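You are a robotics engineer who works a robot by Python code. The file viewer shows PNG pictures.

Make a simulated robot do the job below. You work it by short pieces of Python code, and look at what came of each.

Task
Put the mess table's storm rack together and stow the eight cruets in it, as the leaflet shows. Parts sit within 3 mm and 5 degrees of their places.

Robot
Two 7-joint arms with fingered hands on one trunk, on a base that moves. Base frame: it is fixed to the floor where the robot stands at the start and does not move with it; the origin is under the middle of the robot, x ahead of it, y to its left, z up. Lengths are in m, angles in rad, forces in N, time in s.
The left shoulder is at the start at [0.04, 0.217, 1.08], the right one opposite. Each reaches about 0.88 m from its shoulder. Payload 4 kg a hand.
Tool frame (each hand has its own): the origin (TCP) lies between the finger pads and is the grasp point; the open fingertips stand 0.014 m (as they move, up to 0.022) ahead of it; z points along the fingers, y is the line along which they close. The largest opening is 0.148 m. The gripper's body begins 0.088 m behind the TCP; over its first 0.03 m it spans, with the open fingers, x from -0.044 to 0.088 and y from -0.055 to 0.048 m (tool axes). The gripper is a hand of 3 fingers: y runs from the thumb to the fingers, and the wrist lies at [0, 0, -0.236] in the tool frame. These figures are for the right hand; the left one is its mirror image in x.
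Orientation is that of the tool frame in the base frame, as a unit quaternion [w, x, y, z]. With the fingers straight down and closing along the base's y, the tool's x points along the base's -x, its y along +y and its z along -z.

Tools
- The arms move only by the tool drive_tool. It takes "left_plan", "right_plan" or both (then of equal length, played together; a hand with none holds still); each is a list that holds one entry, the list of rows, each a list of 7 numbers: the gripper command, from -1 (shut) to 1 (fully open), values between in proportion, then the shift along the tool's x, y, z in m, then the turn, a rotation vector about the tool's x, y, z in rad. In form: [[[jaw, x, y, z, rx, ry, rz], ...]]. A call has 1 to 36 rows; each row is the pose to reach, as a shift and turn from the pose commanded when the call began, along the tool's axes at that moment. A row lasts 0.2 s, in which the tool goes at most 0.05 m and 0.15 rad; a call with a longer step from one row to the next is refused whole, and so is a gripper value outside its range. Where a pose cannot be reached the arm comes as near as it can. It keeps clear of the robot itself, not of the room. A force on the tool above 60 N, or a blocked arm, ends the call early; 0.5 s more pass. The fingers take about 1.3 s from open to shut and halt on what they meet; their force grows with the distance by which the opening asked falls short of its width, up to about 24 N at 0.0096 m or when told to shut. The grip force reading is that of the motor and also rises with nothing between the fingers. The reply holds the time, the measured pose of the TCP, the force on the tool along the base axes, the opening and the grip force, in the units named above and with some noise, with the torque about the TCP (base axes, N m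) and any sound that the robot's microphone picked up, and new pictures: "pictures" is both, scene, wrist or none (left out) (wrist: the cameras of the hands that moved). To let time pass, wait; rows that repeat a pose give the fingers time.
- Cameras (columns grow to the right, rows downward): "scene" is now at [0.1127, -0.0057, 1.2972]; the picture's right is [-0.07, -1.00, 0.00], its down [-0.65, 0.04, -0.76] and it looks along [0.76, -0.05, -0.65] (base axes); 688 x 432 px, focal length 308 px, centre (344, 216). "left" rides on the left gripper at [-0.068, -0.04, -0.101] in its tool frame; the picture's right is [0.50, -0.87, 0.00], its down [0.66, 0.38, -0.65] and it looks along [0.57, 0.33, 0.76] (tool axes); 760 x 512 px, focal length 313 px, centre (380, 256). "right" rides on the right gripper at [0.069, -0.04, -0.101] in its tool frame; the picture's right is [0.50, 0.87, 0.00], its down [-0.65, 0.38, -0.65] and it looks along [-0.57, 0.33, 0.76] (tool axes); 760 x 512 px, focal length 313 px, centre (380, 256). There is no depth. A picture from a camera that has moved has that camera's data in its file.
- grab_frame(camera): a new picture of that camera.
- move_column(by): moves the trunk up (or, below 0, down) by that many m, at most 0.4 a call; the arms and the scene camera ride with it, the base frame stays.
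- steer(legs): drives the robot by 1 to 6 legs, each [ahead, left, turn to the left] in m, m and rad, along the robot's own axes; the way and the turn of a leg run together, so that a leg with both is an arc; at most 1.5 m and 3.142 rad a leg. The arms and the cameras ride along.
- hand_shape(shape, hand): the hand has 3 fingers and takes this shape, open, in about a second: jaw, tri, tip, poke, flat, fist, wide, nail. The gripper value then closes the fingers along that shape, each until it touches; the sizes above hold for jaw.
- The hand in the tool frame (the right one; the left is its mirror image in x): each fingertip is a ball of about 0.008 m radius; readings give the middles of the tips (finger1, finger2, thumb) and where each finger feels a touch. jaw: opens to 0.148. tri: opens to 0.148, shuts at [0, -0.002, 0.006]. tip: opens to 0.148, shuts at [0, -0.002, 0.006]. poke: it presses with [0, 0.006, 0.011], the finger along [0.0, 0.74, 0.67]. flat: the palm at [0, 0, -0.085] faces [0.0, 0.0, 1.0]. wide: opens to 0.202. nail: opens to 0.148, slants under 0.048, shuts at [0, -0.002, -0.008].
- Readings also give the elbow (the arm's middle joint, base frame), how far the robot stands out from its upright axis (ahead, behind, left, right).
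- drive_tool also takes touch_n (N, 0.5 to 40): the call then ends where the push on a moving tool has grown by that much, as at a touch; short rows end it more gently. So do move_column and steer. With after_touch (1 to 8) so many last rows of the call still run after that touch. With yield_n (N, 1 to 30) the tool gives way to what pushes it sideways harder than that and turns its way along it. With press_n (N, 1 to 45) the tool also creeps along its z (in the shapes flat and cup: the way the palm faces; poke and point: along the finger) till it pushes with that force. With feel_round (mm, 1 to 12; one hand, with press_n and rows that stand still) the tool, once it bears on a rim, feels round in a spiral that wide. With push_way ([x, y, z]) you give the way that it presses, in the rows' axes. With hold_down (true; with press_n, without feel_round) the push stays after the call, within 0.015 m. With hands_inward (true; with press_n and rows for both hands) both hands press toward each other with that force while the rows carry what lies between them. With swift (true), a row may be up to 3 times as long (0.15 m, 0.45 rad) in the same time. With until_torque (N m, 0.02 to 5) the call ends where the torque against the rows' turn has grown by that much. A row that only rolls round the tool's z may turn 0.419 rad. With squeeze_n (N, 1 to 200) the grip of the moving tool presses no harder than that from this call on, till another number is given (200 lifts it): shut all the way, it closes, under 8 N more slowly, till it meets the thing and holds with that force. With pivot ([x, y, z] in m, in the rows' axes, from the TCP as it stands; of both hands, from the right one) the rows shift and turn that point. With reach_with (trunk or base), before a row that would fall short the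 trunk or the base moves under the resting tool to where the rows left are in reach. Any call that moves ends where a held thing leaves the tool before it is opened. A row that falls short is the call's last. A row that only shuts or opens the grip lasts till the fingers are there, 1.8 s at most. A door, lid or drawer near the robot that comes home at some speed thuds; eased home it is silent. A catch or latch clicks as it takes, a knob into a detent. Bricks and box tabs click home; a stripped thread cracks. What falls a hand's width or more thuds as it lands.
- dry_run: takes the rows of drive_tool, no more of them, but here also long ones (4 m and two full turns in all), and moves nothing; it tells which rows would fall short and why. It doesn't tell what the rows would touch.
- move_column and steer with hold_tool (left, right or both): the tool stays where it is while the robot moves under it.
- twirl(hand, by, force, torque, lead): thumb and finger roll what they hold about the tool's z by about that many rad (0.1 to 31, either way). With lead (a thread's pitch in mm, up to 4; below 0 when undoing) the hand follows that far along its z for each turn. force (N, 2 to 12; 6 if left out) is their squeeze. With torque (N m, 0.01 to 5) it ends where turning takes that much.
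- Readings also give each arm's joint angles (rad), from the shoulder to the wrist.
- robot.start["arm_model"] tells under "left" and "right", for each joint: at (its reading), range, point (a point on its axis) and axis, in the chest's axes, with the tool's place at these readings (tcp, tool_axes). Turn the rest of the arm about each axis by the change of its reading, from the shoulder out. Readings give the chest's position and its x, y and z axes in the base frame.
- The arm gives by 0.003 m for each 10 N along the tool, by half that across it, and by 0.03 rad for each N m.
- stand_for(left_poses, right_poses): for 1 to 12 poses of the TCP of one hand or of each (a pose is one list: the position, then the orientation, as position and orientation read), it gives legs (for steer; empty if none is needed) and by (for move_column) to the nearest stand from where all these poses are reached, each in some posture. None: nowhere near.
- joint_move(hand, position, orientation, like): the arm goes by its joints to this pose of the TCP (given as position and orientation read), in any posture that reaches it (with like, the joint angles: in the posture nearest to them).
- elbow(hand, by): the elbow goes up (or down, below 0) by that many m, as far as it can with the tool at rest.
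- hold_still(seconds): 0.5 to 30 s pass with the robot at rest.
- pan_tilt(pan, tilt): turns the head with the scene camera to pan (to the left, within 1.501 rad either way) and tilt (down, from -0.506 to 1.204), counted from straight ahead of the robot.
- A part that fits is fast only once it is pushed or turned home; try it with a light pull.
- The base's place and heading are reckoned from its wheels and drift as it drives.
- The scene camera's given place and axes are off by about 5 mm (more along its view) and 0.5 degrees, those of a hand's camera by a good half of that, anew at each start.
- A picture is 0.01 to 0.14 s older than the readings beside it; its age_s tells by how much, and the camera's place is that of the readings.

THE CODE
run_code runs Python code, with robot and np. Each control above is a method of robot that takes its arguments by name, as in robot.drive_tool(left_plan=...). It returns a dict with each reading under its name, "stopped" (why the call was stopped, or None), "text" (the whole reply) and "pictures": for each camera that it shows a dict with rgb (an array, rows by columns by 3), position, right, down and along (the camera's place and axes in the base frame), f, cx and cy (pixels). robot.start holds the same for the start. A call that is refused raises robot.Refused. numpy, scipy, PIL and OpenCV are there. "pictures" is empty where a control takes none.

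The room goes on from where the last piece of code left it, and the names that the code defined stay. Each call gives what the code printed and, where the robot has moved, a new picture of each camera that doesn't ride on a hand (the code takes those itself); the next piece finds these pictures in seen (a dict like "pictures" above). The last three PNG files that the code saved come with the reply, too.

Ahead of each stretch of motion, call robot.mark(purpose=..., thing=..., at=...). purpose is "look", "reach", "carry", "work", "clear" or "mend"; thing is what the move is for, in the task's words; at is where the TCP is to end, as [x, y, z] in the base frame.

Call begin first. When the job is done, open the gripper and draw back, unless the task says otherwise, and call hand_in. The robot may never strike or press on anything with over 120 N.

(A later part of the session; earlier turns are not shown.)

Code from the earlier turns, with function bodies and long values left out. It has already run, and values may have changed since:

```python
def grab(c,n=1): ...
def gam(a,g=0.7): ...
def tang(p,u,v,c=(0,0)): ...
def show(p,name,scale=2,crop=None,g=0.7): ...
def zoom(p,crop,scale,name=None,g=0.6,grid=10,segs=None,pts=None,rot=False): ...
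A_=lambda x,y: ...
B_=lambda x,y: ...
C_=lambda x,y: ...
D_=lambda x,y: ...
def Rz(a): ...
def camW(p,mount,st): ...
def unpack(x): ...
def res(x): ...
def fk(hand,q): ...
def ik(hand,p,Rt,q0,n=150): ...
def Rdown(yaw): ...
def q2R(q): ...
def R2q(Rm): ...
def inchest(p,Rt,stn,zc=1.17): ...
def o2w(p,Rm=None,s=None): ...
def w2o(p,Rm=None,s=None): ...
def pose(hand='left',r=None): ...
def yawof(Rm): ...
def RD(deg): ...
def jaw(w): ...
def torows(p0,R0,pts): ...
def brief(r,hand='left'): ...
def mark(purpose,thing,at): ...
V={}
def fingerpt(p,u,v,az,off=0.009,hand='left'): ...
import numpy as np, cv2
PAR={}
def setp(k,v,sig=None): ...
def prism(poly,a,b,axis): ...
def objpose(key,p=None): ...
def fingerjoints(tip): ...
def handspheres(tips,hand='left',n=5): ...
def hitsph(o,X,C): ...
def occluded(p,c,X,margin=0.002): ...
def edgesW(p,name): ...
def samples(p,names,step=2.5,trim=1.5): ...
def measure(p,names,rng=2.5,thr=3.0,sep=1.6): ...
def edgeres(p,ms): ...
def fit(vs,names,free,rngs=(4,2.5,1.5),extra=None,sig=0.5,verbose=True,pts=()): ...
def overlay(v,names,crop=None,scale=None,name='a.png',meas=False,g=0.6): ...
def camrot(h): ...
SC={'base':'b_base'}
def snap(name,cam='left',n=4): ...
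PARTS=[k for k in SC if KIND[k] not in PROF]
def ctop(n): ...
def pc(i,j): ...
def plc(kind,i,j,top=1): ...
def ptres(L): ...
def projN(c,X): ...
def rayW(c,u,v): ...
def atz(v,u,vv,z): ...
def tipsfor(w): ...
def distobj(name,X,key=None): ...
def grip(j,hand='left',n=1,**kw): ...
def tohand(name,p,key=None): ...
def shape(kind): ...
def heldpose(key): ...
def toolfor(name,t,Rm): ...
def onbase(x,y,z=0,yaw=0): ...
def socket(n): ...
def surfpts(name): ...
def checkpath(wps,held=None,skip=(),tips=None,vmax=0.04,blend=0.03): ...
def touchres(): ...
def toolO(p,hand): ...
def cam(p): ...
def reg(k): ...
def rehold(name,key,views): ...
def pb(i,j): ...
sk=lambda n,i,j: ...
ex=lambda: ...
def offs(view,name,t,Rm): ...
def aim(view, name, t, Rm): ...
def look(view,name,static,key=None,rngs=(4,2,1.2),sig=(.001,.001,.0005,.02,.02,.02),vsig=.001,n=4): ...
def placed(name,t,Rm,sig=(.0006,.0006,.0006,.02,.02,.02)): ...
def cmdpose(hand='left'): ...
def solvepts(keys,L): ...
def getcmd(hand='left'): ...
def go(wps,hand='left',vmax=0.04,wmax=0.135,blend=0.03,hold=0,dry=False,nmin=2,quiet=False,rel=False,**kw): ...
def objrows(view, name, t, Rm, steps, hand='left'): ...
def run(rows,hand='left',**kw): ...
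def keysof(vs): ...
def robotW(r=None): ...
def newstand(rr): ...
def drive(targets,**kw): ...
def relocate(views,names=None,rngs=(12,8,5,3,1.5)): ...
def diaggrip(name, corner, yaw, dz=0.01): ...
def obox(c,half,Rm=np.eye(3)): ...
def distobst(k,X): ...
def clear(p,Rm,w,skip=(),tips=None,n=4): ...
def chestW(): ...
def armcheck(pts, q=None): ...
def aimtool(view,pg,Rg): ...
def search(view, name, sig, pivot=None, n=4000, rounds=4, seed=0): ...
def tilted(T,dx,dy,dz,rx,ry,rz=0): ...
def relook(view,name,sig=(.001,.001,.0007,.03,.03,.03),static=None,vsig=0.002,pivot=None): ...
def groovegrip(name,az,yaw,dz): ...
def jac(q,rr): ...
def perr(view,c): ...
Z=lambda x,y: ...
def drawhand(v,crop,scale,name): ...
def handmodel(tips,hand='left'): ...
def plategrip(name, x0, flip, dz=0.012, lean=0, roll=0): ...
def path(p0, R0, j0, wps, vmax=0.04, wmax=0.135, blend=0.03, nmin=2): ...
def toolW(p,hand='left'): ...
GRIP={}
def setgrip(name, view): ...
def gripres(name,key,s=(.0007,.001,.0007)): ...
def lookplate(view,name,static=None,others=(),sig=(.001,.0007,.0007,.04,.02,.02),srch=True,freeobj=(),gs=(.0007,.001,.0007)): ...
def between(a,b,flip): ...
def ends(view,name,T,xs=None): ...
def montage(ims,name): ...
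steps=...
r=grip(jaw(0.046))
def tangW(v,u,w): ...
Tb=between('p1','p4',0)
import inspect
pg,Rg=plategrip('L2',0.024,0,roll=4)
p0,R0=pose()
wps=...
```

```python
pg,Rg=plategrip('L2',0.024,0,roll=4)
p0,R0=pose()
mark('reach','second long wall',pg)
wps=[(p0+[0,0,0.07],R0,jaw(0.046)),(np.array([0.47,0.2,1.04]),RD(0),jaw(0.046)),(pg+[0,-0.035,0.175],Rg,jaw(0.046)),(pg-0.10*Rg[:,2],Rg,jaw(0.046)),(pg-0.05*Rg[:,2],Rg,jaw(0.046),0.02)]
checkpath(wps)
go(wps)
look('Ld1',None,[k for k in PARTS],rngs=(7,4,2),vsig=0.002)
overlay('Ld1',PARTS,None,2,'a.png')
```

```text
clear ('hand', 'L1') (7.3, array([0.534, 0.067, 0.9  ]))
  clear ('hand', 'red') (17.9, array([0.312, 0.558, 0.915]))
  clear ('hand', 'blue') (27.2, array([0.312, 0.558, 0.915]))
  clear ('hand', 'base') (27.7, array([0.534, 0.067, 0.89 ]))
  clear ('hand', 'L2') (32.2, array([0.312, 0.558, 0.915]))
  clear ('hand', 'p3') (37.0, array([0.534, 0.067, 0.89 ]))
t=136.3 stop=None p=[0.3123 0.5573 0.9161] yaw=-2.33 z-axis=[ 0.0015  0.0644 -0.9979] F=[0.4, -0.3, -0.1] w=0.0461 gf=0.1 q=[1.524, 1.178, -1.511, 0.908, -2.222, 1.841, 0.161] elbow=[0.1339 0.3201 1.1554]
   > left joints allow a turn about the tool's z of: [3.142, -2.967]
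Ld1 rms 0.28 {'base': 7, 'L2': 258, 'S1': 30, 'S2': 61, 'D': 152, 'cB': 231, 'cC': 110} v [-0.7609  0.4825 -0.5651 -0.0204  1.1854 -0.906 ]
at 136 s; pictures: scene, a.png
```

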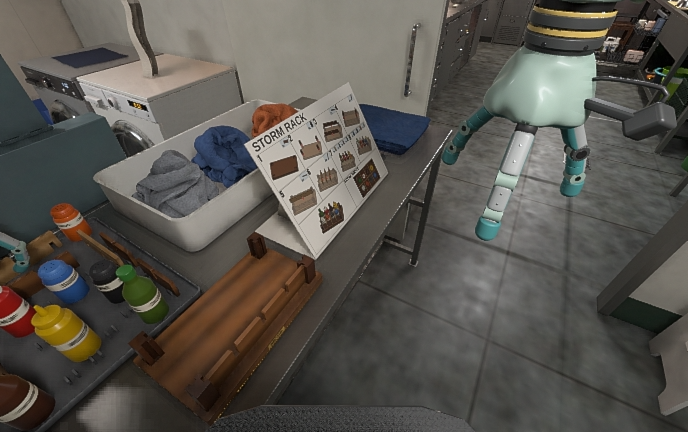

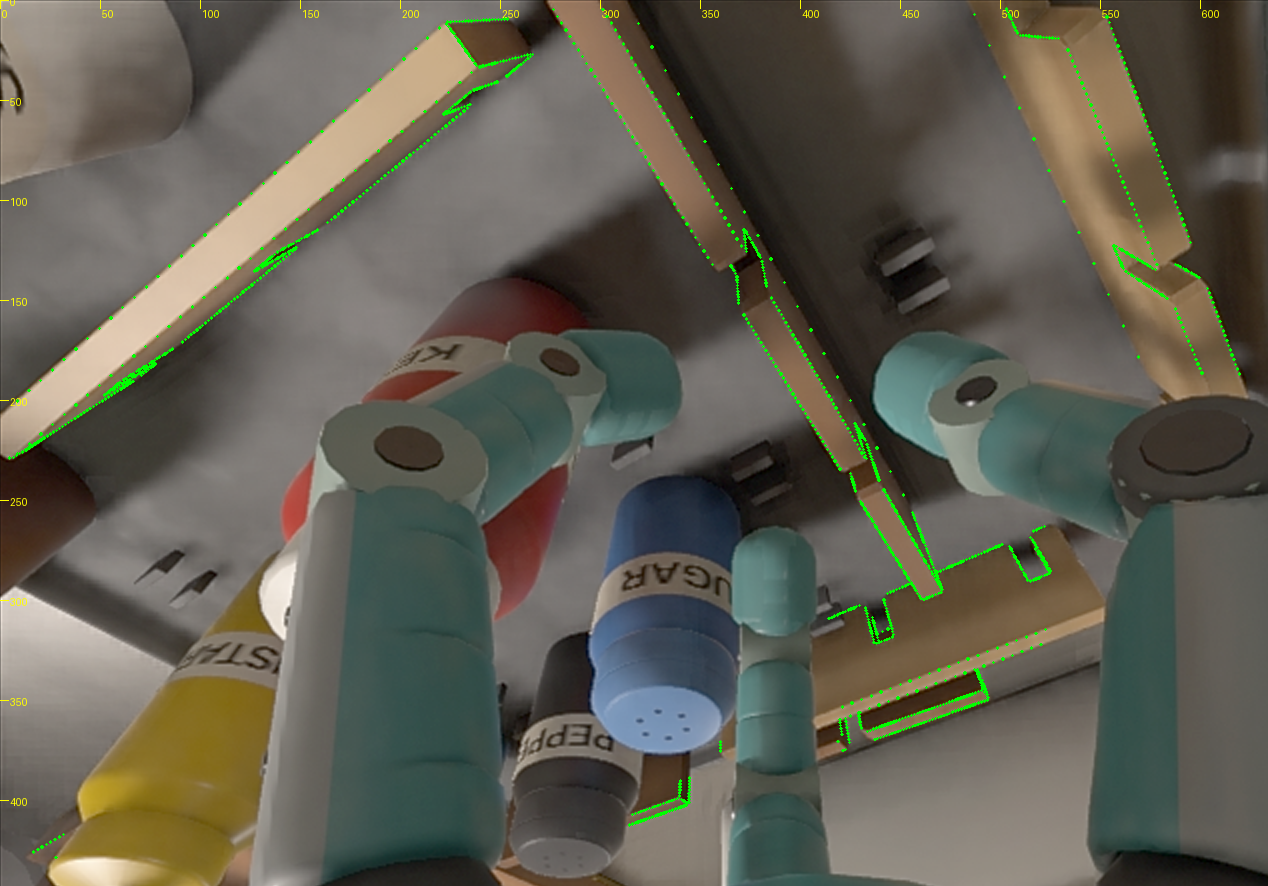

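```python
fit(['Ld1'],PARTS,['t_L2','v_Ld1'],rngs=(2,1.2),verbose=False); print(PAR['t_L2'])
pg,Rg=plategrip('L2',0.024,0,roll=4)
pa,Ra=aimtool('Ld1',pg,Rg)
wps=[(pa-0.02*Ra[:,2],Ra,jaw(0.046),0.02),(pa,Ra,jaw(0.046),0.008)]
checkpath(wps)
go(wps)
look('Ld2',None,[k for k in PARTS],rngs=(7,4,2),vsig=0.002)
print(toolW(V['Ld2'])[0]-pg)
overlay('Ld2',PARTS,None,2,'a.png')
```

```text
[ 0.2886  0.5666 -0.0404]
  clear ('hand', 'L2') (6.9, array([0.313, 0.561, 0.866]))
  clear ('hand', 'blue') (12.3, array([0.313, 0.561, 0.866]))
  clear ('hand', 'red') (13.5, array([0.313, 0.56 , 0.881]))
  clear ('hand', 'table') (25.2, array([0.313, 0.561, 0.866]))
  clear ('hand', 'D') (33.3, array([0.313, 0.561, 0.866]))
  clear ('hand', 'cB') (45.8, array([0.313, 0.559, 0.892]))
t=137.9 stop=None p=[0.3143 0.5624 0.8661] yaw=-2.33 z-axis=[ 0.0015  0.0644 -0.9979] F=[-0.2, 0.0, 0.0] w=0.0461 gf=0.1 q=[1.391, 1.143, -1.473, 0.838, -2.145, 1.705, 0.188] elbow=[0.1439 0.3193 1.1303]
   > left joints allow a turn about the tool's z of: [3.142, -2.967]
Ld2 rms 0.31 {'L2': 292, 'S2': 65, 'D': 204, 'cB': 250, 'cC': 87} v [-1.2543 -0.4208 -0.1324  0.1235 -0.1393 -0.6279] 
[0.0006 0.0008 0.001 ]
at 138 s; pictures: scene, a.png
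```

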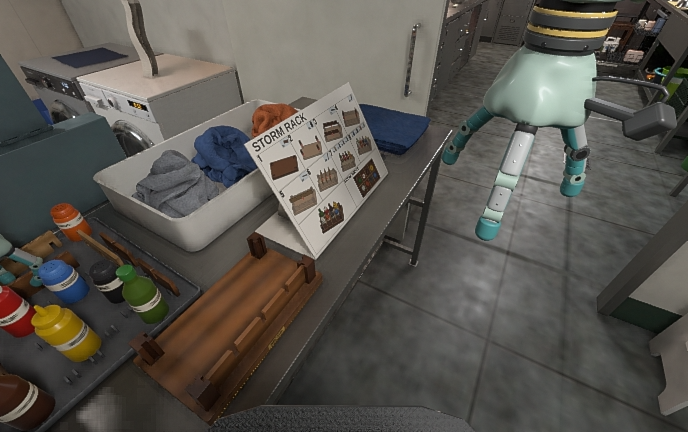

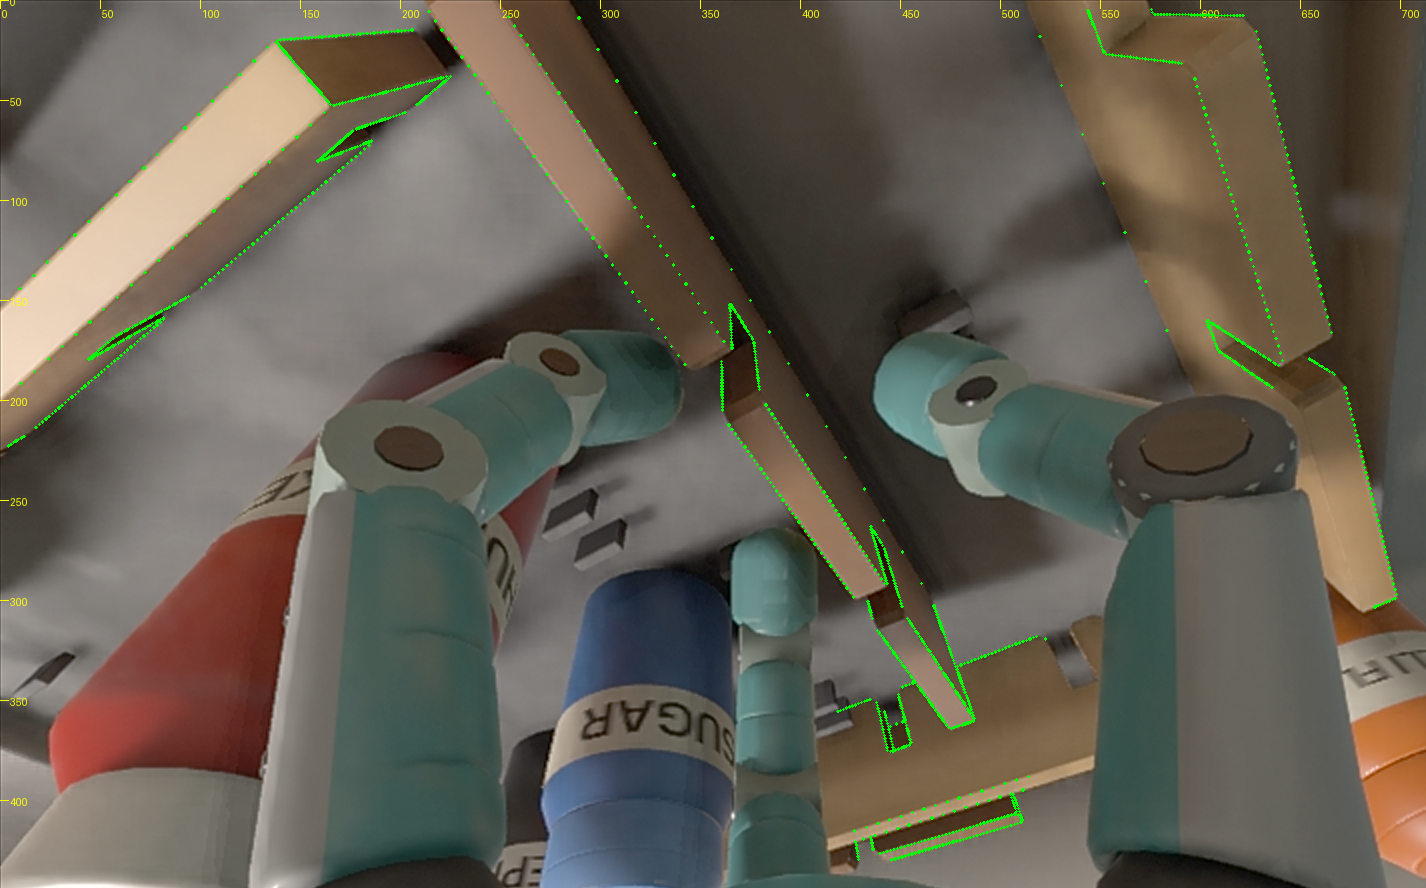

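```python
setgrip('L2','Ld2'); print(GRIP['L2'])
grip(-1,squeeze_n=4); grip(-1,squeeze_n=200)
snap('Ld3'); 
look('Ld3',None,[k for k in PARTS if k!='L2'],rngs=(7,4,2),vsig=0.002)
tohand('L2',V['Ld3']); V['Ld3']['sc']=dict(SC)
lookplate('Ld3','L2')
print(objpose(SC['L2'],V['Ld3']))
overlay('Ld3',PARTS,None,2,'a.png')
```

```text
(array([0.0246, 0.    , 0.0371]), array([ 0.   , -0.004,  0.005]))
t=140.0 stop=None p=[0.3144 0.5626 0.8657] yaw=-2.33 z-axis=[ 0.0015  0.0644 -0.9979] F=[-0.3, -0.5, 0.0] w=0.0087 gf=3.6 q=[1.391, 1.141, -1.473, 0.836, -2.145, 1.705, 0.188] elbow=[0.1439 0.3193 1.1303]
   > left_mean force: [-0.02, -0.19, 0.15]
   > left_touch: [[-0.0041, 0.0012, 0.0062], [0.0053, 0.0011, 0.0051], [-0.0001, -0.0098, 0.0052]]
   > right_mean force: [-0.05, 0.08, 0.22]
   > left joints allow a turn about the tool's z of: [3.142, -2.967]
   tips [[-0.0055, 0.0053, 0.0068], [0.008, 0.005, 0.0046], [-0.0002, -0.0153, 0.0056]] torque [0.01, -0.02, 0.0]
t=140.6 stop=None p=[0.3146 0.5624 0.8657] yaw=-2.33 z-axis=[ 0.0015  0.0644 -0.9979] F=[0.0, -0.5, 0.0] w=0.0082 gf=23.9 q=[1.391, 1.141, -1.471, 0.836, -2.145, 1.705, 0.188] elbow=[0.1439 0.3193 1.1303]
   > left_mean force: [0.14, 0.35, -0.08]
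   > left_touch: [-, -, [0.0002, -0.0097, 0.0053]]
   > right_mean force: [-0.04, 0.29, 0.01]
   > left joints allow a turn about the tool's z of: [3.142, -2.967]
   tips [[-0.0052, 0.0044, 0.0052], [0.006, 0.0051, 0.0047], [-0.001, -0.013, 0.0055]] torque [-0.03, 0.02, -0.02]
Ld3 rms 0.32 {'S2': 57, 'D': 282, 'cB': 248, 'cC': 86} v [-1.1524 -0.252  -0.2045 -0.7376  0.1463 -0.8735] 
Ld3 rms 0.32 {'S2': 57, 'D': 283, 'cB': 248, 'cC': 86} v [-1.1545 -0.2516 -0.2068 -0.7439  0.1341 -0.8547] 
   Ld3 rms 0.28 {'S2': 57, 'D': 277, 'cB': 246, 'cC': 84, 'L2': 296}
   held [-0.0248  0.0032 -0.0403 -0.0435 -0.0048  0.0156] slip [-0.4526 -1.2017 -1.8304]
(array([0.2888, 0.569 , 0.8255]), array([[ 0.9996,  0.0275, -0.0036],
       [-0.0276,  0.9994, -0.0196],
       [ 0.003 ,  0.0197,  0.9998]]))
at 141 s; pictures: scene, a.png
```

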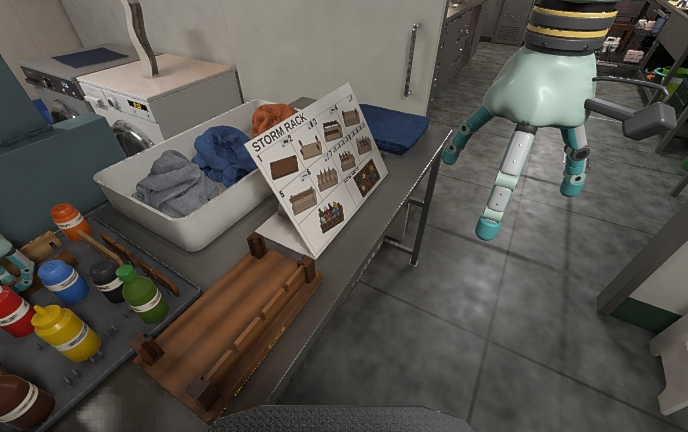

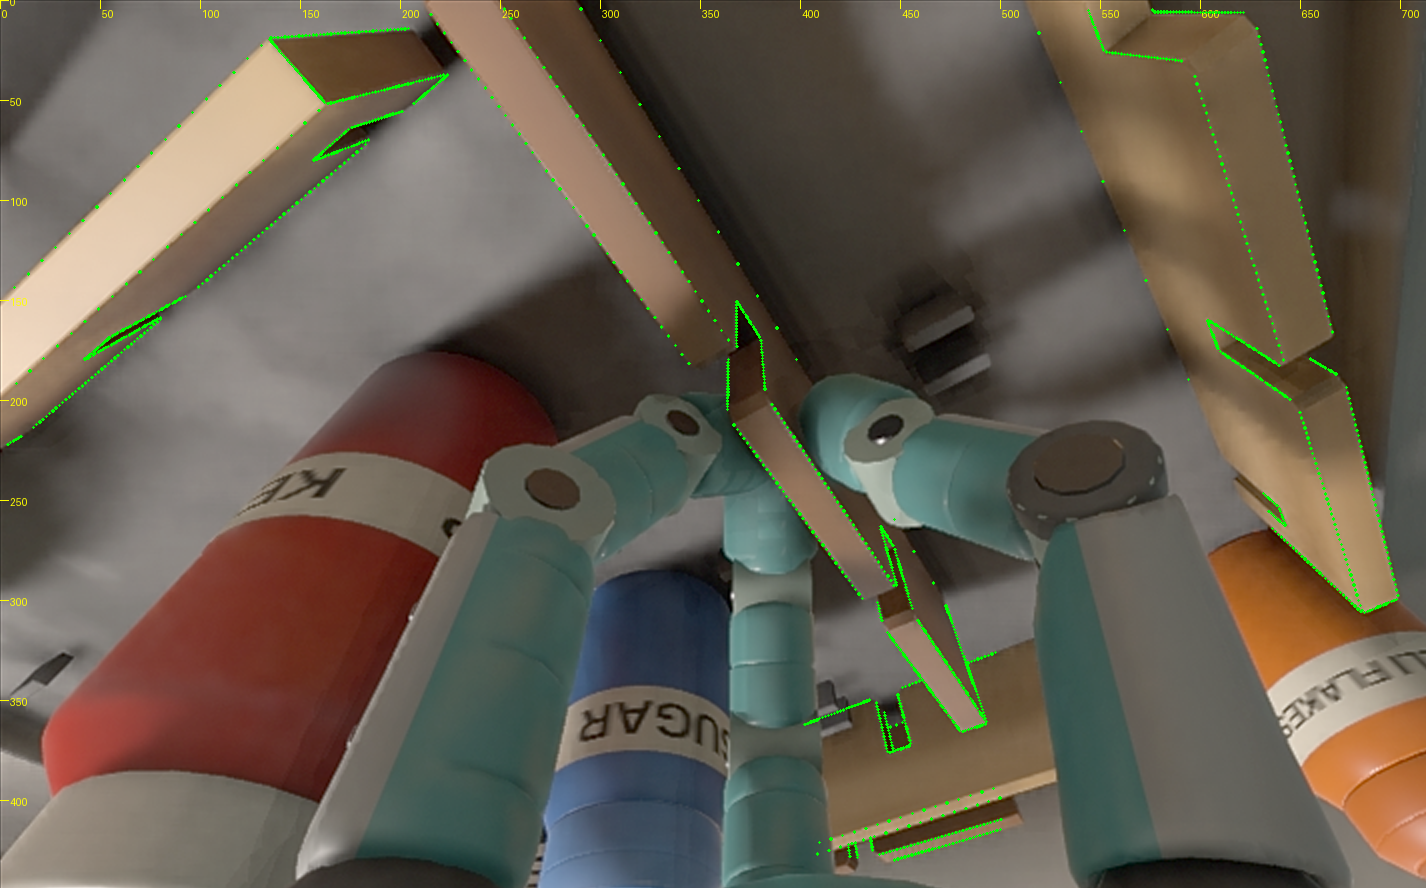

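```python
T=between('p1','p4',0); print(T[0], np.linalg.norm(objpose(SC['p1'])[0]-objpose(SC['p4'])[0]))
ph,Rh_=toolfor('L2',*tilted(T,0,3.5,54.2+15,12,0)); print(ph,yawof(Rh_),Rh_[:,2])
p0,R0=pose()
wps=[(p0+[0,0.0,0.03],R0,-1,0.015),(np.array([p0[0],p0[1]-0.012,1.04]),R0,-1),(np.array([ph[0]-0.02,ph[1]+0.03,1.04]),Rh_,-1),(ph+[0,0,0.03],Rh_,-1),(ph,Rh_,-1,0.012)]
checkpath(wps,held='L2')
armcheck(go(wps,dry=True))
```

```text
[0.4998 0.207  0.8453] 0.2715618428475015
[0.5247 0.1969 0.9525] -0.977487197910629 [-0.0033  0.2504 -0.9681]
  clear ('hand', 'red') (10.1, array([0.315, 0.562, 0.869]))
  clear ('L2', 'p4') (14.3, array([0.525, 0.197, 0.953]))
  clear ('L2', 'p1') (14.5, array([0.525, 0.197, 0.953]))
  clear ('hand', 'blue') (15.9, array([0.315, 0.562, 0.869]))
  clear ('L2', 'cB') (18.4, array([0.315, 0.561, 0.908]))
  clear ('hand', 'table') (30.3, array([0.315, 0.562, 0.869]))
21 rows: every row is in reach
  arm: least clearance (np.float64(0.08), 'red') ik error 0.0001 last q [ 1.53  0.73 -1.45  1.94 -2.61  2.31  1.36] elbow [0.2936 0.2914 1.1535]
at 141 s; pictures: scene
```

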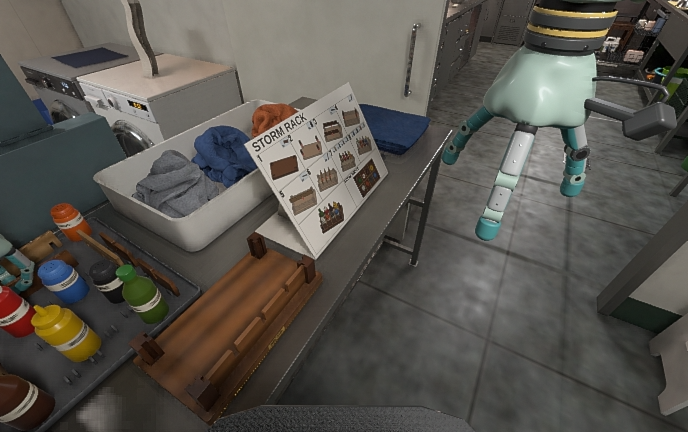

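```python
mark('carry','second long wall',toolfor('L2',*T)[0])
go(wps)
lookplate('Ld4','L2',others=('scene','right'))
ends('Ld4','L2',tilted(T,0,3.5,54.2+15,12,0))
overlay('Ld4',PARTS,None,2,'a.png'); overlay('Sd4',PARTS,(110,200,350,420),5,'b.png')
```

```text
t=145.9 stop=None p=[0.5231 0.1966 0.9526] yaw=-1.12 z-axis=[-0.0032  0.2509 -0.968 ] F=[-0.1, -0.1, -0.7] w=0.0084 gf=24.1 q=[1.6, 0.742, -1.529, 1.967, -2.522, 2.232, 1.44] elbow=[0.2912 0.2937 1.1689]
   > left_touch: [-, -, [0.0003, -0.0094, 0.0056]]
   > left joints allow a turn about the tool's z of: [4.887, -1.745]
Ld4 rms 0.27 {'base': 32, 'p3': 89, 'p4': 26, 'L1': 193} v [-0.1132 -0.5072  0.1562 -1.0393 -1.4083 -0.3991] 
   Ld4 rms 0.32 {'base': 32, 'p3': 87, 'p4': 27, 'L1': 191, 'L2': 306}
   Sd4 rms 0.22 {'base': 150, 'p1': 37, 'p2': 33, 'p3': 30, 'p4': 37, 'L1': 150, 'S1': 39, 'S2': 11, 'D': 62, 'cB': 2, 'cC': 37, 'L2': 109}
   Rd4 rms 0.21 {'base': 77, 'p2': 56, 'p3': 23, 'p4': 24, 'L1': 70, 'cB': 9, 'L2': 10}
   held [-0.0232  0.0034 -0.0419 -0.0291 -0.0321  0.0127] slip [ 0.2144 -0.7899 -0.9507]
   x=-0.127 at [0.373 0.211 0.914] off [ 0.2976  1.4337 -4.9426]
   x=+0.127 at [0.627 0.21  0.914] off [ 0.1727 -1.7845  2.3776]
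   turn [ 0.791  -1.6537 -0.7135]
at 146 s; pictures: scene, a.png, b.png
```

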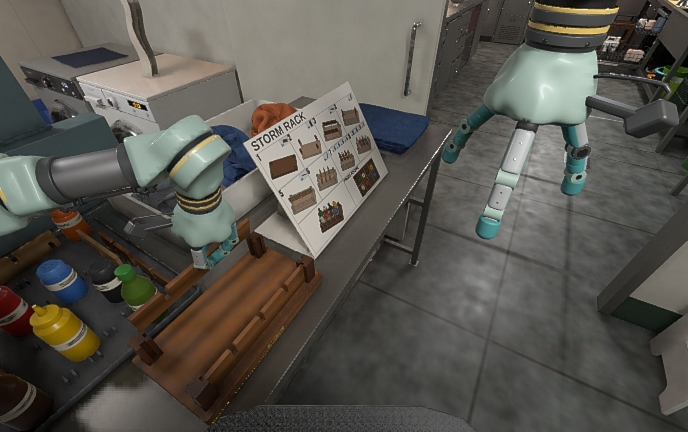

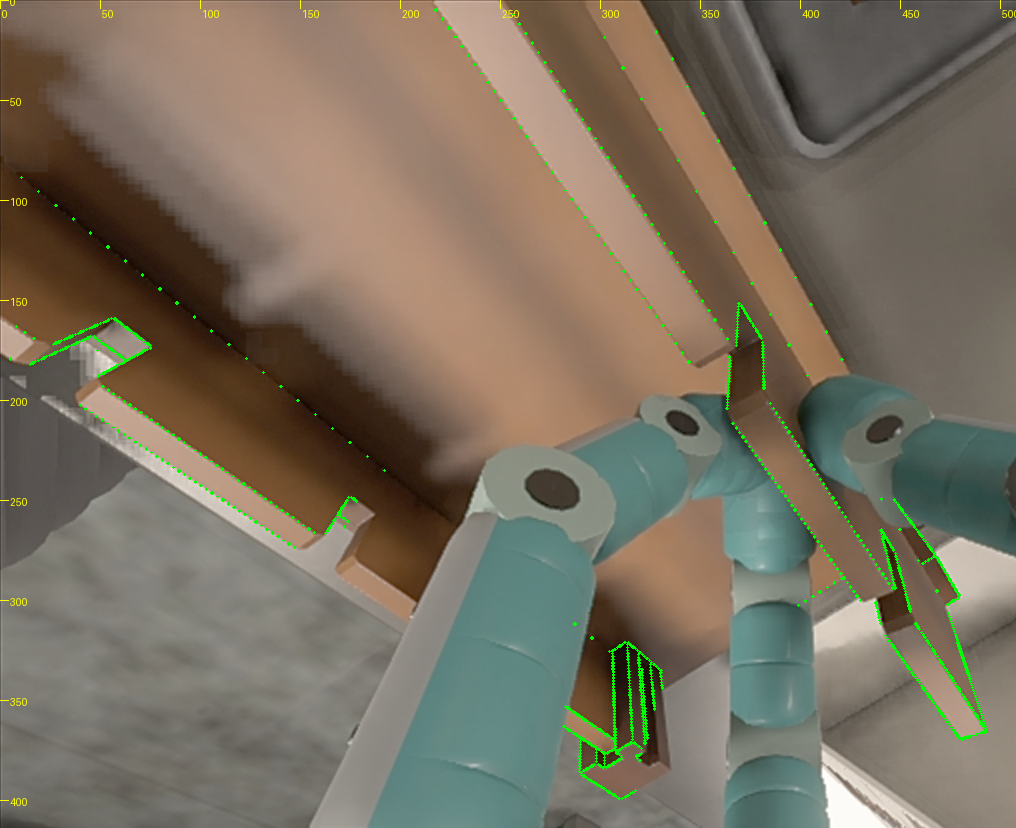

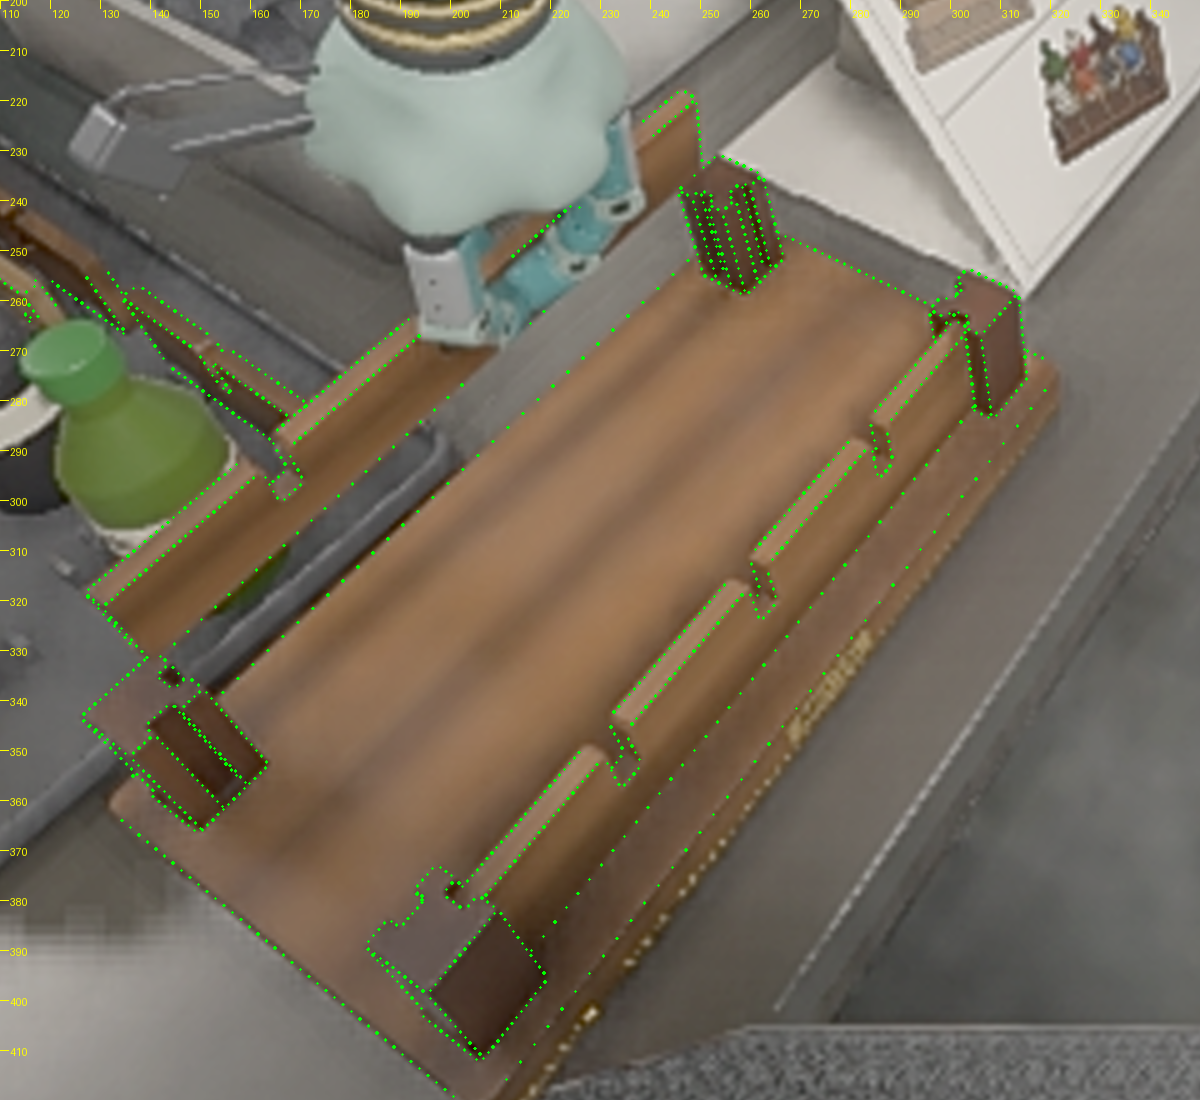

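```python
print(pose('left',V['Ld4']['r'])[0],toolW(V['Ld4'])[0],getcmd()[0])
pa,Ra=aim('Ld4','L2',*tilted(T,0,3.6,54.2+2,12,0)); print(pa,yawof(Ra),Ra[:,2])
```

```text
[0.5231 0.1966 0.9526] [0.5231 0.1961 0.9528] [0.5247 0.1969 0.9525]
[0.5242 0.1977 0.9404] -0.4290175950240002 [-0.0343  0.2373 -0.9708]
at 146 s; pictures: none, as the robot has not moved
```

```python
go([(pa,Ra,-1,0.007)])
lookplate('Ld5','L2',others=('scene','right'))
ends('Ld5','L2',tilted(T,0,3.6,54.2+2,12,0))
overlay('Ld5',PARTS,(280,130,560,420),4,'a.png'); overlay('Sd5',PARTS,(110,200,350,420),5,'b.png')
```

```text
t=147.1 stop=None p=[0.5243 0.1975 0.9414] yaw=-0.15 z-axis=[-0.0332  0.2347 -0.9715] F=[-0.9, -0.5, -0.6] w=0.0084 gf=23.4 q=[1.578, 0.731, -1.536, 1.929, -2.512, 2.224, 1.431] elbow=[0.2961 0.2921 1.1608]
   > left_touch: [-, -, [-0.0006, -0.0088, 0.0054]]
   > left joints allow a turn about the tool's z of: [4.712, -1.745]
Ld5 rms 0.60 {'base': 32, 'p3': 95, 'p4': 28, 'L1': 201, 'S1': 2} v [-0.5744 -0.0331 -0.6099 -0.4918 -3.5043 -2.3709] 
   Ld5 rms 0.31 {'base': 32, 'p3': 93, 'p4': 26, 'L1': 197, 'S1': 2, 'L2': 302}
   Sd5 rms 0.21 {'base': 152, 'p1': 35, 'p2': 32, 'p3': 30, 'p4': 34, 'L1': 149, 'S1': 44, 'S2': 10, 'D': 61, 'cB': 2, 'cC': 42, 'L2': 105}
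   Rd5 rms 0.21 {'base': 77, 'p2': 57, 'p3': 24, 'p4': 24, 'L1': 71, 'cB': 9, 'L2': 18}
   held [-0.0231  0.0034 -0.0418 -0.029  -0.0315  0.0123] slip [ 0.2612 -0.8088 -1.01  ]
   x=-0.127 at [0.373 0.211 0.901] off [-0.3357 -0.2024  0.3954]
   x=+0.127 at [0.627 0.21  0.901] off [-0.3369  0.4676  0.2799]
   turn [-0.1723  0.0257  0.1509]
at 147 s; pictures: scene, a.png, b.png
```

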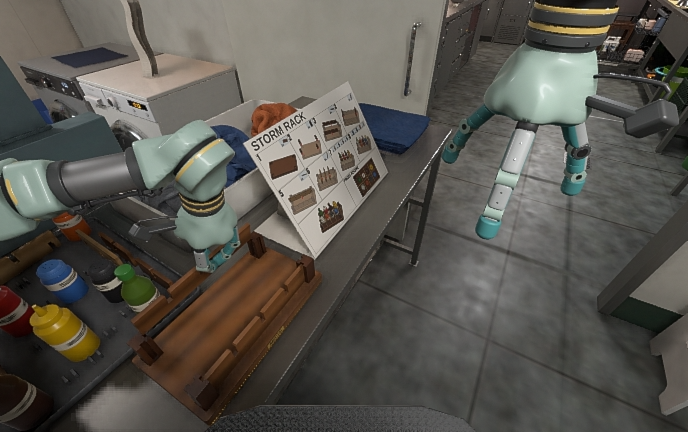

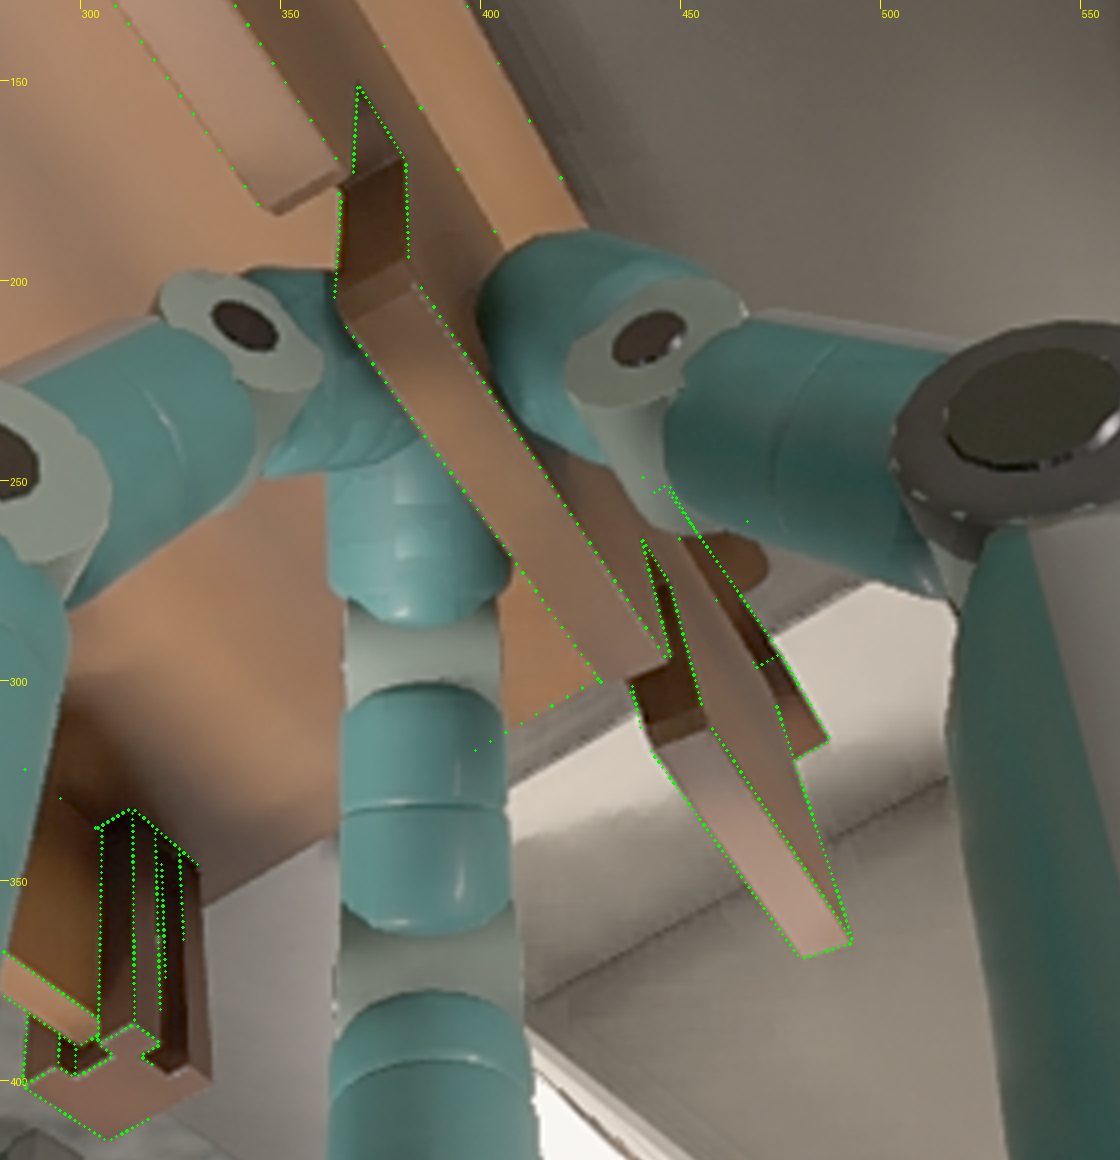

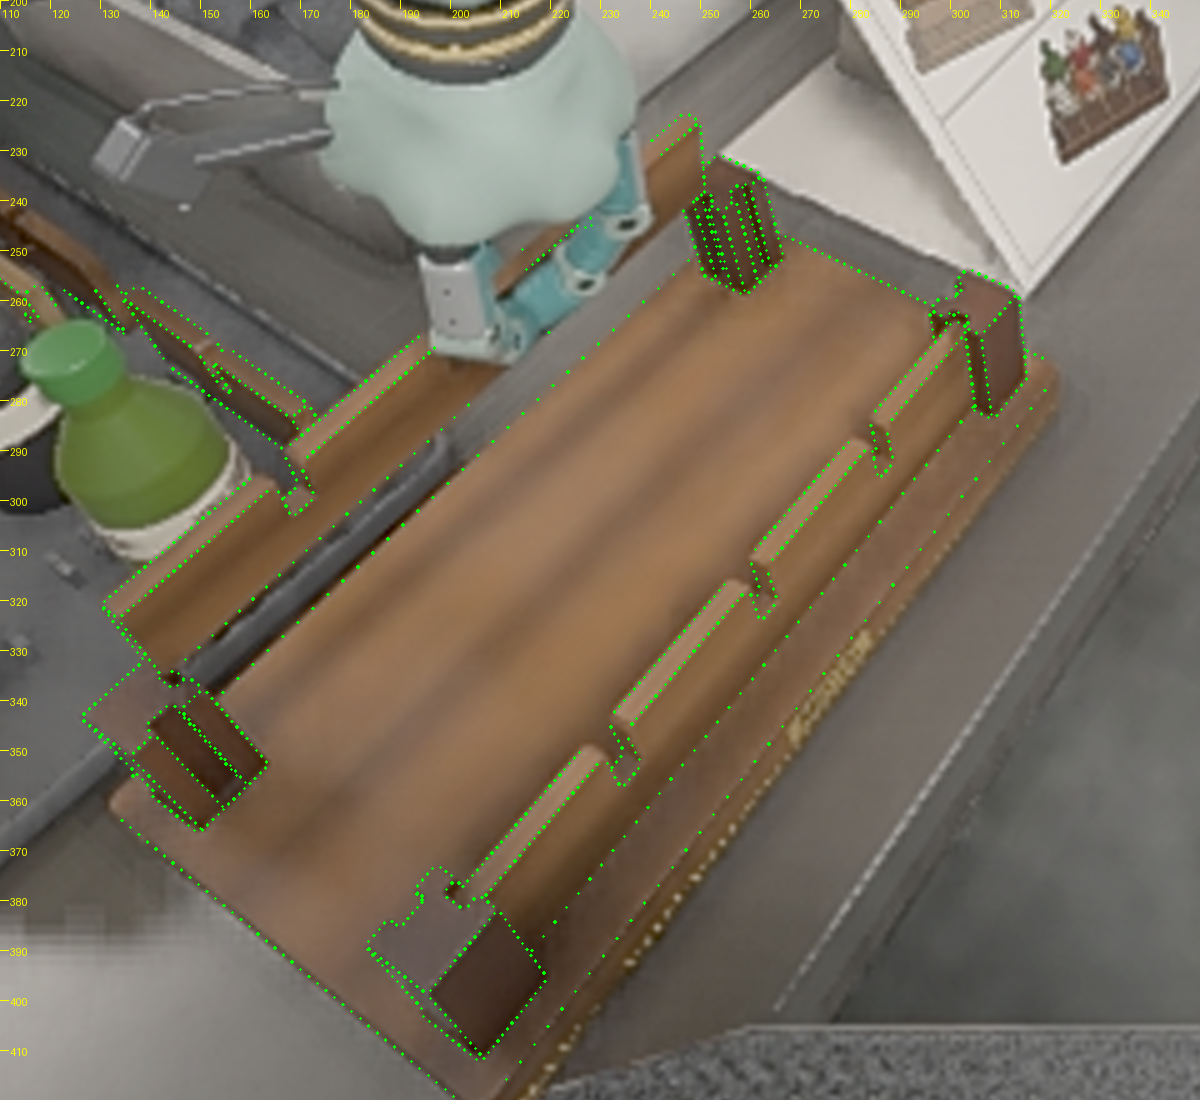

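```python
print(steps)
WALLSTEPS=[tuple(s) for s in steps]
st2=[(s[0],-s[1],s[2],-s[3],s[4],s[5]) for s in steps]
rows,way=objrows('Ld5','L2',*T,st2); print(np.round(rows,4),way)
```

```text
[(0, -3.6, 56, -12, 0, 0.1), (0, -3, 55, -12, 0, 0), (0, -2.2, 55, -12, 0, 0), (0, -1.4, 55, -12, 0, 0), (0, -0.6, 55, -12, 0, 0), (0, 0.2, 55, -12, 0, 0), (0, 1.0, 55, -12, 0, 0), (0, 1.6, 55, -12, 0, 0), (0, 1.6, 55, -12, 0, 0), (0, 1.2, 55, -9.5, 0, 0), (0, 0.8, 55, -7, 0, 0), (0, 0.4, 55, -4.5, 0, 0), (0, 0.1, 55, -2, 0, 0), (0, 0, 55, 0, 0, 0), (0, 0, 55, 0, 0, 0)]
[[-1.      0.0003  0.0004  0.0005  0.003   0.0008  0.0006]
 [-1.      0.0003  0.0013  0.0013  0.0031  0.001   0.0024]
 [-1.      0.0003  0.002   0.0011  0.0031  0.001   0.0024]
 [-1.      0.0003  0.0028  0.0009  0.0031  0.001   0.0024]
 [-1.      0.0003  0.0036  0.0007  0.0031  0.001   0.0024]
 [-1.      0.0003  0.0044  0.0005  0.0031  0.001   0.0024]
 [-1.      0.0003  0.0051  0.0004  0.0031  0.001   0.0024]
 [-1.      0.0003  0.0057  0.0002  0.0031  0.001   0.0024]
 [-1.      0.0003  0.0057  0.0002  0.0031  0.001   0.0024]
 [-1.      0.0003  0.0035  0.0002 -0.0405  0.0014  0.0038]
 [-1.      0.0003  0.0014  0.0002 -0.0841  0.0018  0.0053]
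 [-1.      0.0003 -0.0008  0.0004 -0.1277  0.0022  0.0067]
 [-1.      0.0003 -0.0029  0.0005 -0.1713  0.0025  0.0082]
 [-1.      0.0003 -0.0044  0.0007 -0.2062  0.0028  0.0094]
 [-1.      0.0003 -0.0044  0.0007 -0.2062  0.0028  0.0094]] [0.03476380122908797, 0.23451510249569088, 0.9714906818006751]
at 147 s; pictures: none, as the robot has not moved
```

```python
mark('work','second long wall',toolfor('L2',*T)[0])
rr=run(rows,press_n=2.5,push_way=way)
lookplate('Ld6','L2',others=('scene','right'))
ends('Ld6','L2',T)
overlay('Ld6',PARTS,(280,130,560,420),4,'a.png'); overlay('Sd6',PARTS,(110,200,350,420),5,'b.png')
```

```text
t=150.5 stop=None p=[0.5246 0.2014 0.9263] yaw=-1.15 z-axis=[-0.0358  0.0332 -0.9988] F=[0.4, 0.8, -0.3] w=0.0084 gf=23.9 q=[1.484, 0.791, -1.422, 1.824, -2.356, 2.122, 1.328] elbow=[0.2719 0.2995 1.1386]
   > left_touch: [-, -, [0.0, -0.0094, 0.0049]]
   > left joints allow a turn about the tool's z of: [4.538, -1.92]
Ld6 rms 0.40 {'base': 50, 'p2': 5, 'p3': 85, 'p4': 76, 'L1': 204} v [-0.7891  0.1592  0.5505 -0.3768 -1.9962 -0.4682] 
   Ld6 rms 0.31 {'base': 49, 'p2': 2, 'p3': 85, 'p4': 69, 'L1': 202, 'L2': 301}
   Sd6 rms 0.22 {'base': 152, 'p1': 34, 'p2': 31, 'p3': 31, 'p4': 30, 'L1': 151, 'S1': 50, 'S2': 6, 'D': 63, 'cB': 1, 'cC': 29, 'L2': 127}
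   Rd6 rms 0.21 {'base': 76, 'p2': 54, 'p3': 24, 'p4': 23, 'L1': 68, 'cB': 9, 'L2': 24}
   held [-0.0231  0.0035 -0.0417 -0.026  -0.0357  0.0146] slip [ 0.1371 -0.8588 -1.205 ]
   x=-0.127 at [0.373 0.207 0.845] off [-0.3348  0.4136 40.6675]
   x=+0.127 at [0.627 0.207 0.845] off [-0.3364 -0.5353 41.042 ]
   turn [ 0.3899 -0.0849 -0.2135]
at 150 s; pictures: scene, a.png, b.png
```

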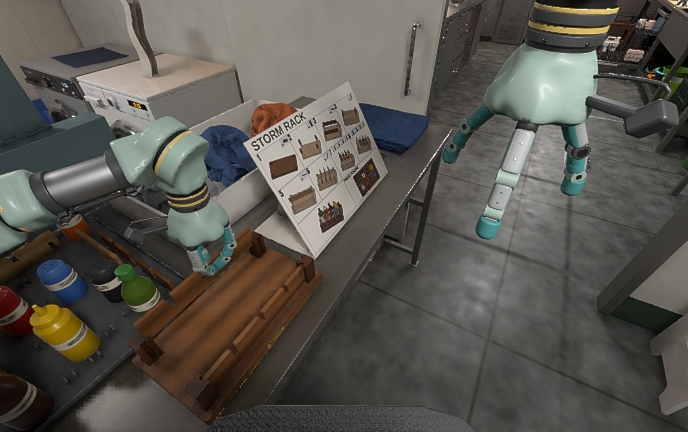

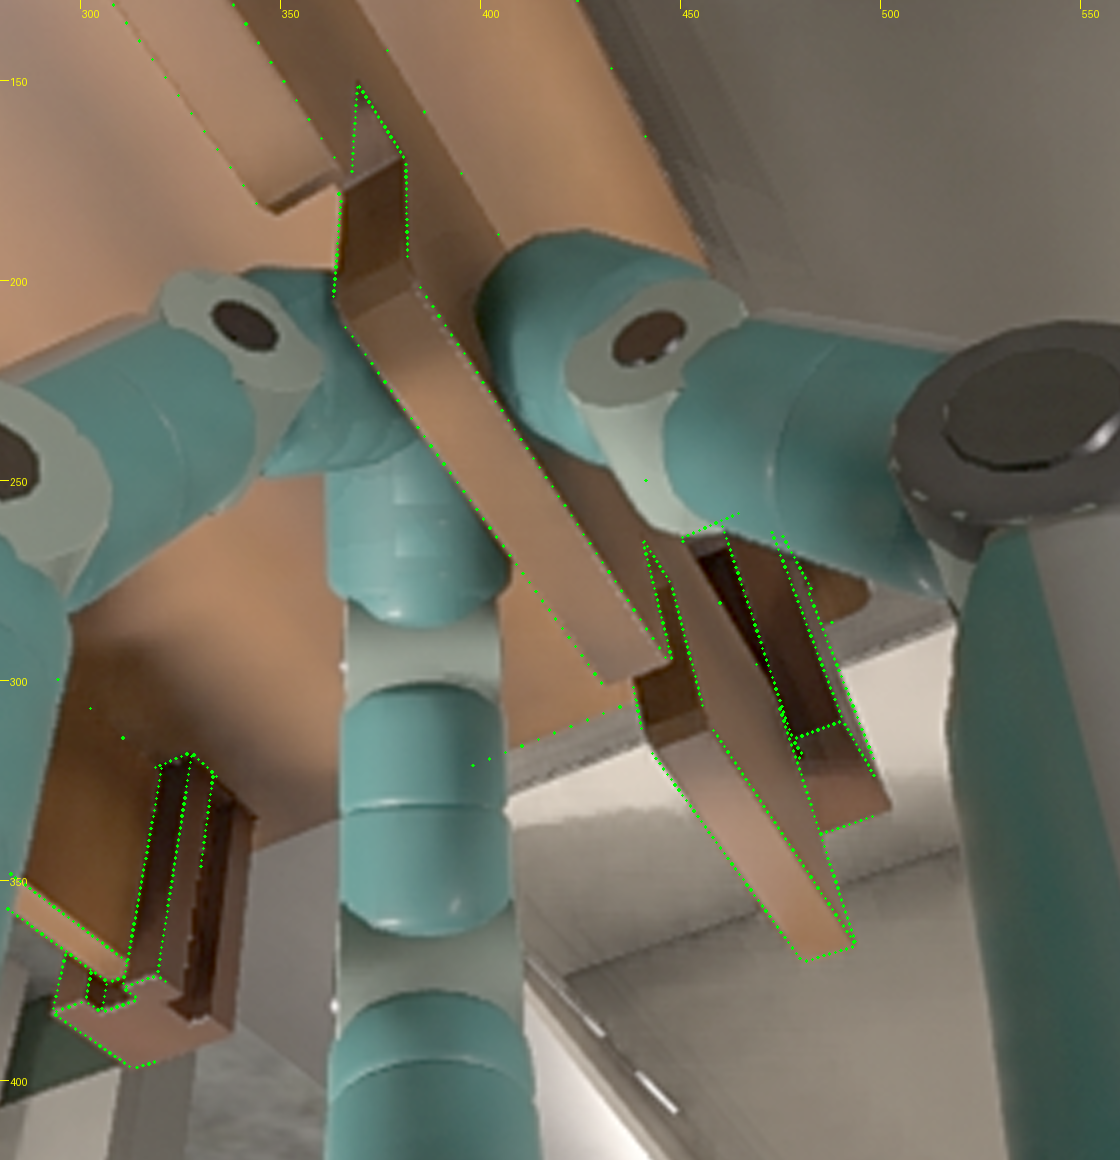

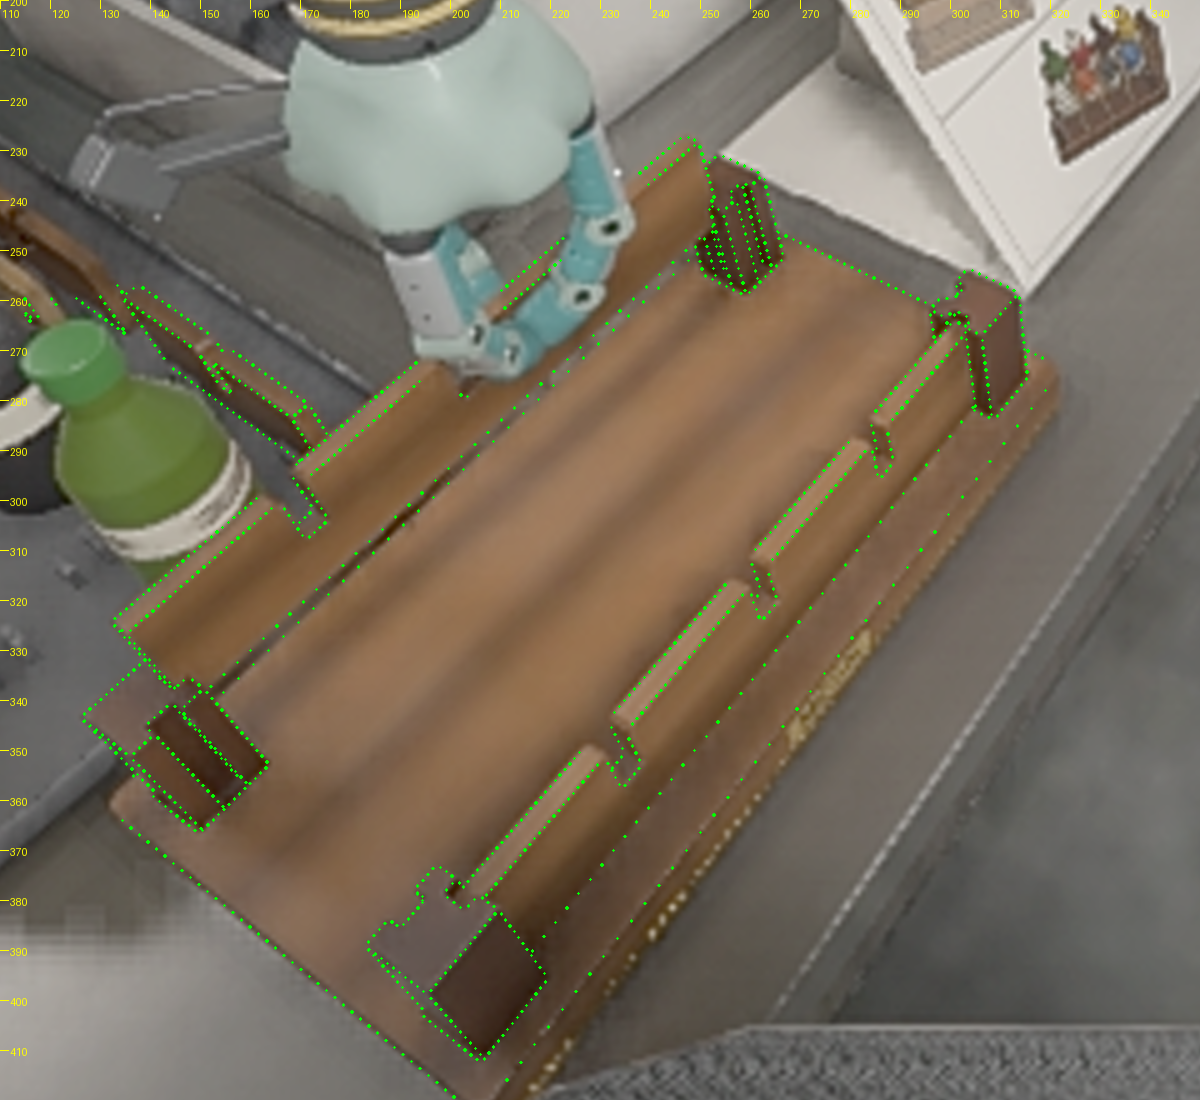

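```python
pa,Ra=aim('Ld6','L2',*tilted(T,0,0,-2.5,0,0))
go([(pa,Ra,-1)],rel=True,vmax=0.005,touch_n=5)
lookplate('Ld7','L2',others=('scene','right'))
ends('Ld7','L2',T)
```

```text
t=153.0 stop=None p=[0.5252 0.2013 0.8869] yaw=-0.68 z-axis=[-0.0367  0.0271 -0.999 ] F=[-0.6, -0.1, 4.3] w=0.0084 gf=24.0 q=[1.393, 0.789, -1.421, 1.81, -2.384, 2.046, 1.363] elbow=[0.2697 0.2965 1.1119]
   > left_touch: [-, -, [-0.0003, -0.0087, 0.0051]]
   > left joints allow a turn about the tool's z of: [4.538, -1.92]
Ld7 rms 0.37 {'base': 43, 'p3': 66, 'p4': 114, 'L1': 180} v [-1.9512  0.1451 -0.2437  0.2139 -1.9283  0.581 ] 
   Ld7 rms 0.27 {'base': 42, 'p3': 65, 'p4': 77, 'L1': 179, 'L2': 278}
   Sd7 rms 0.23 {'base': 116, 'p1': 36, 'p2': 32, 'p3': 31, 'p4': 32, 'L1': 154, 'S1': 39, 'S2': 14, 'D': 30, 'cB': 2, 'cC': 38, 'L2': 107}
   Rd7 rms 0.21 {'base': 67, 'p2': 54, 'p3': 26, 'p4': 25, 'L1': 66, 'D': 1, 'cB': 11, 'L2': 40}
   held [-0.023   0.0038 -0.0416 -0.022  -0.0386  0.01  ] slip [ 0.1457 -0.8935 -1.4121]
   x=-0.127 at [0.373 0.207 0.845] off [-0.7107 -0.4475  0.197 ]
   x=+0.127 at [0.627 0.207 0.845] off [-0.7125 -0.3543  1.1243]
   turn [ 0.246  -0.2087  0.0215]
at 153 s; pictures: scene
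```

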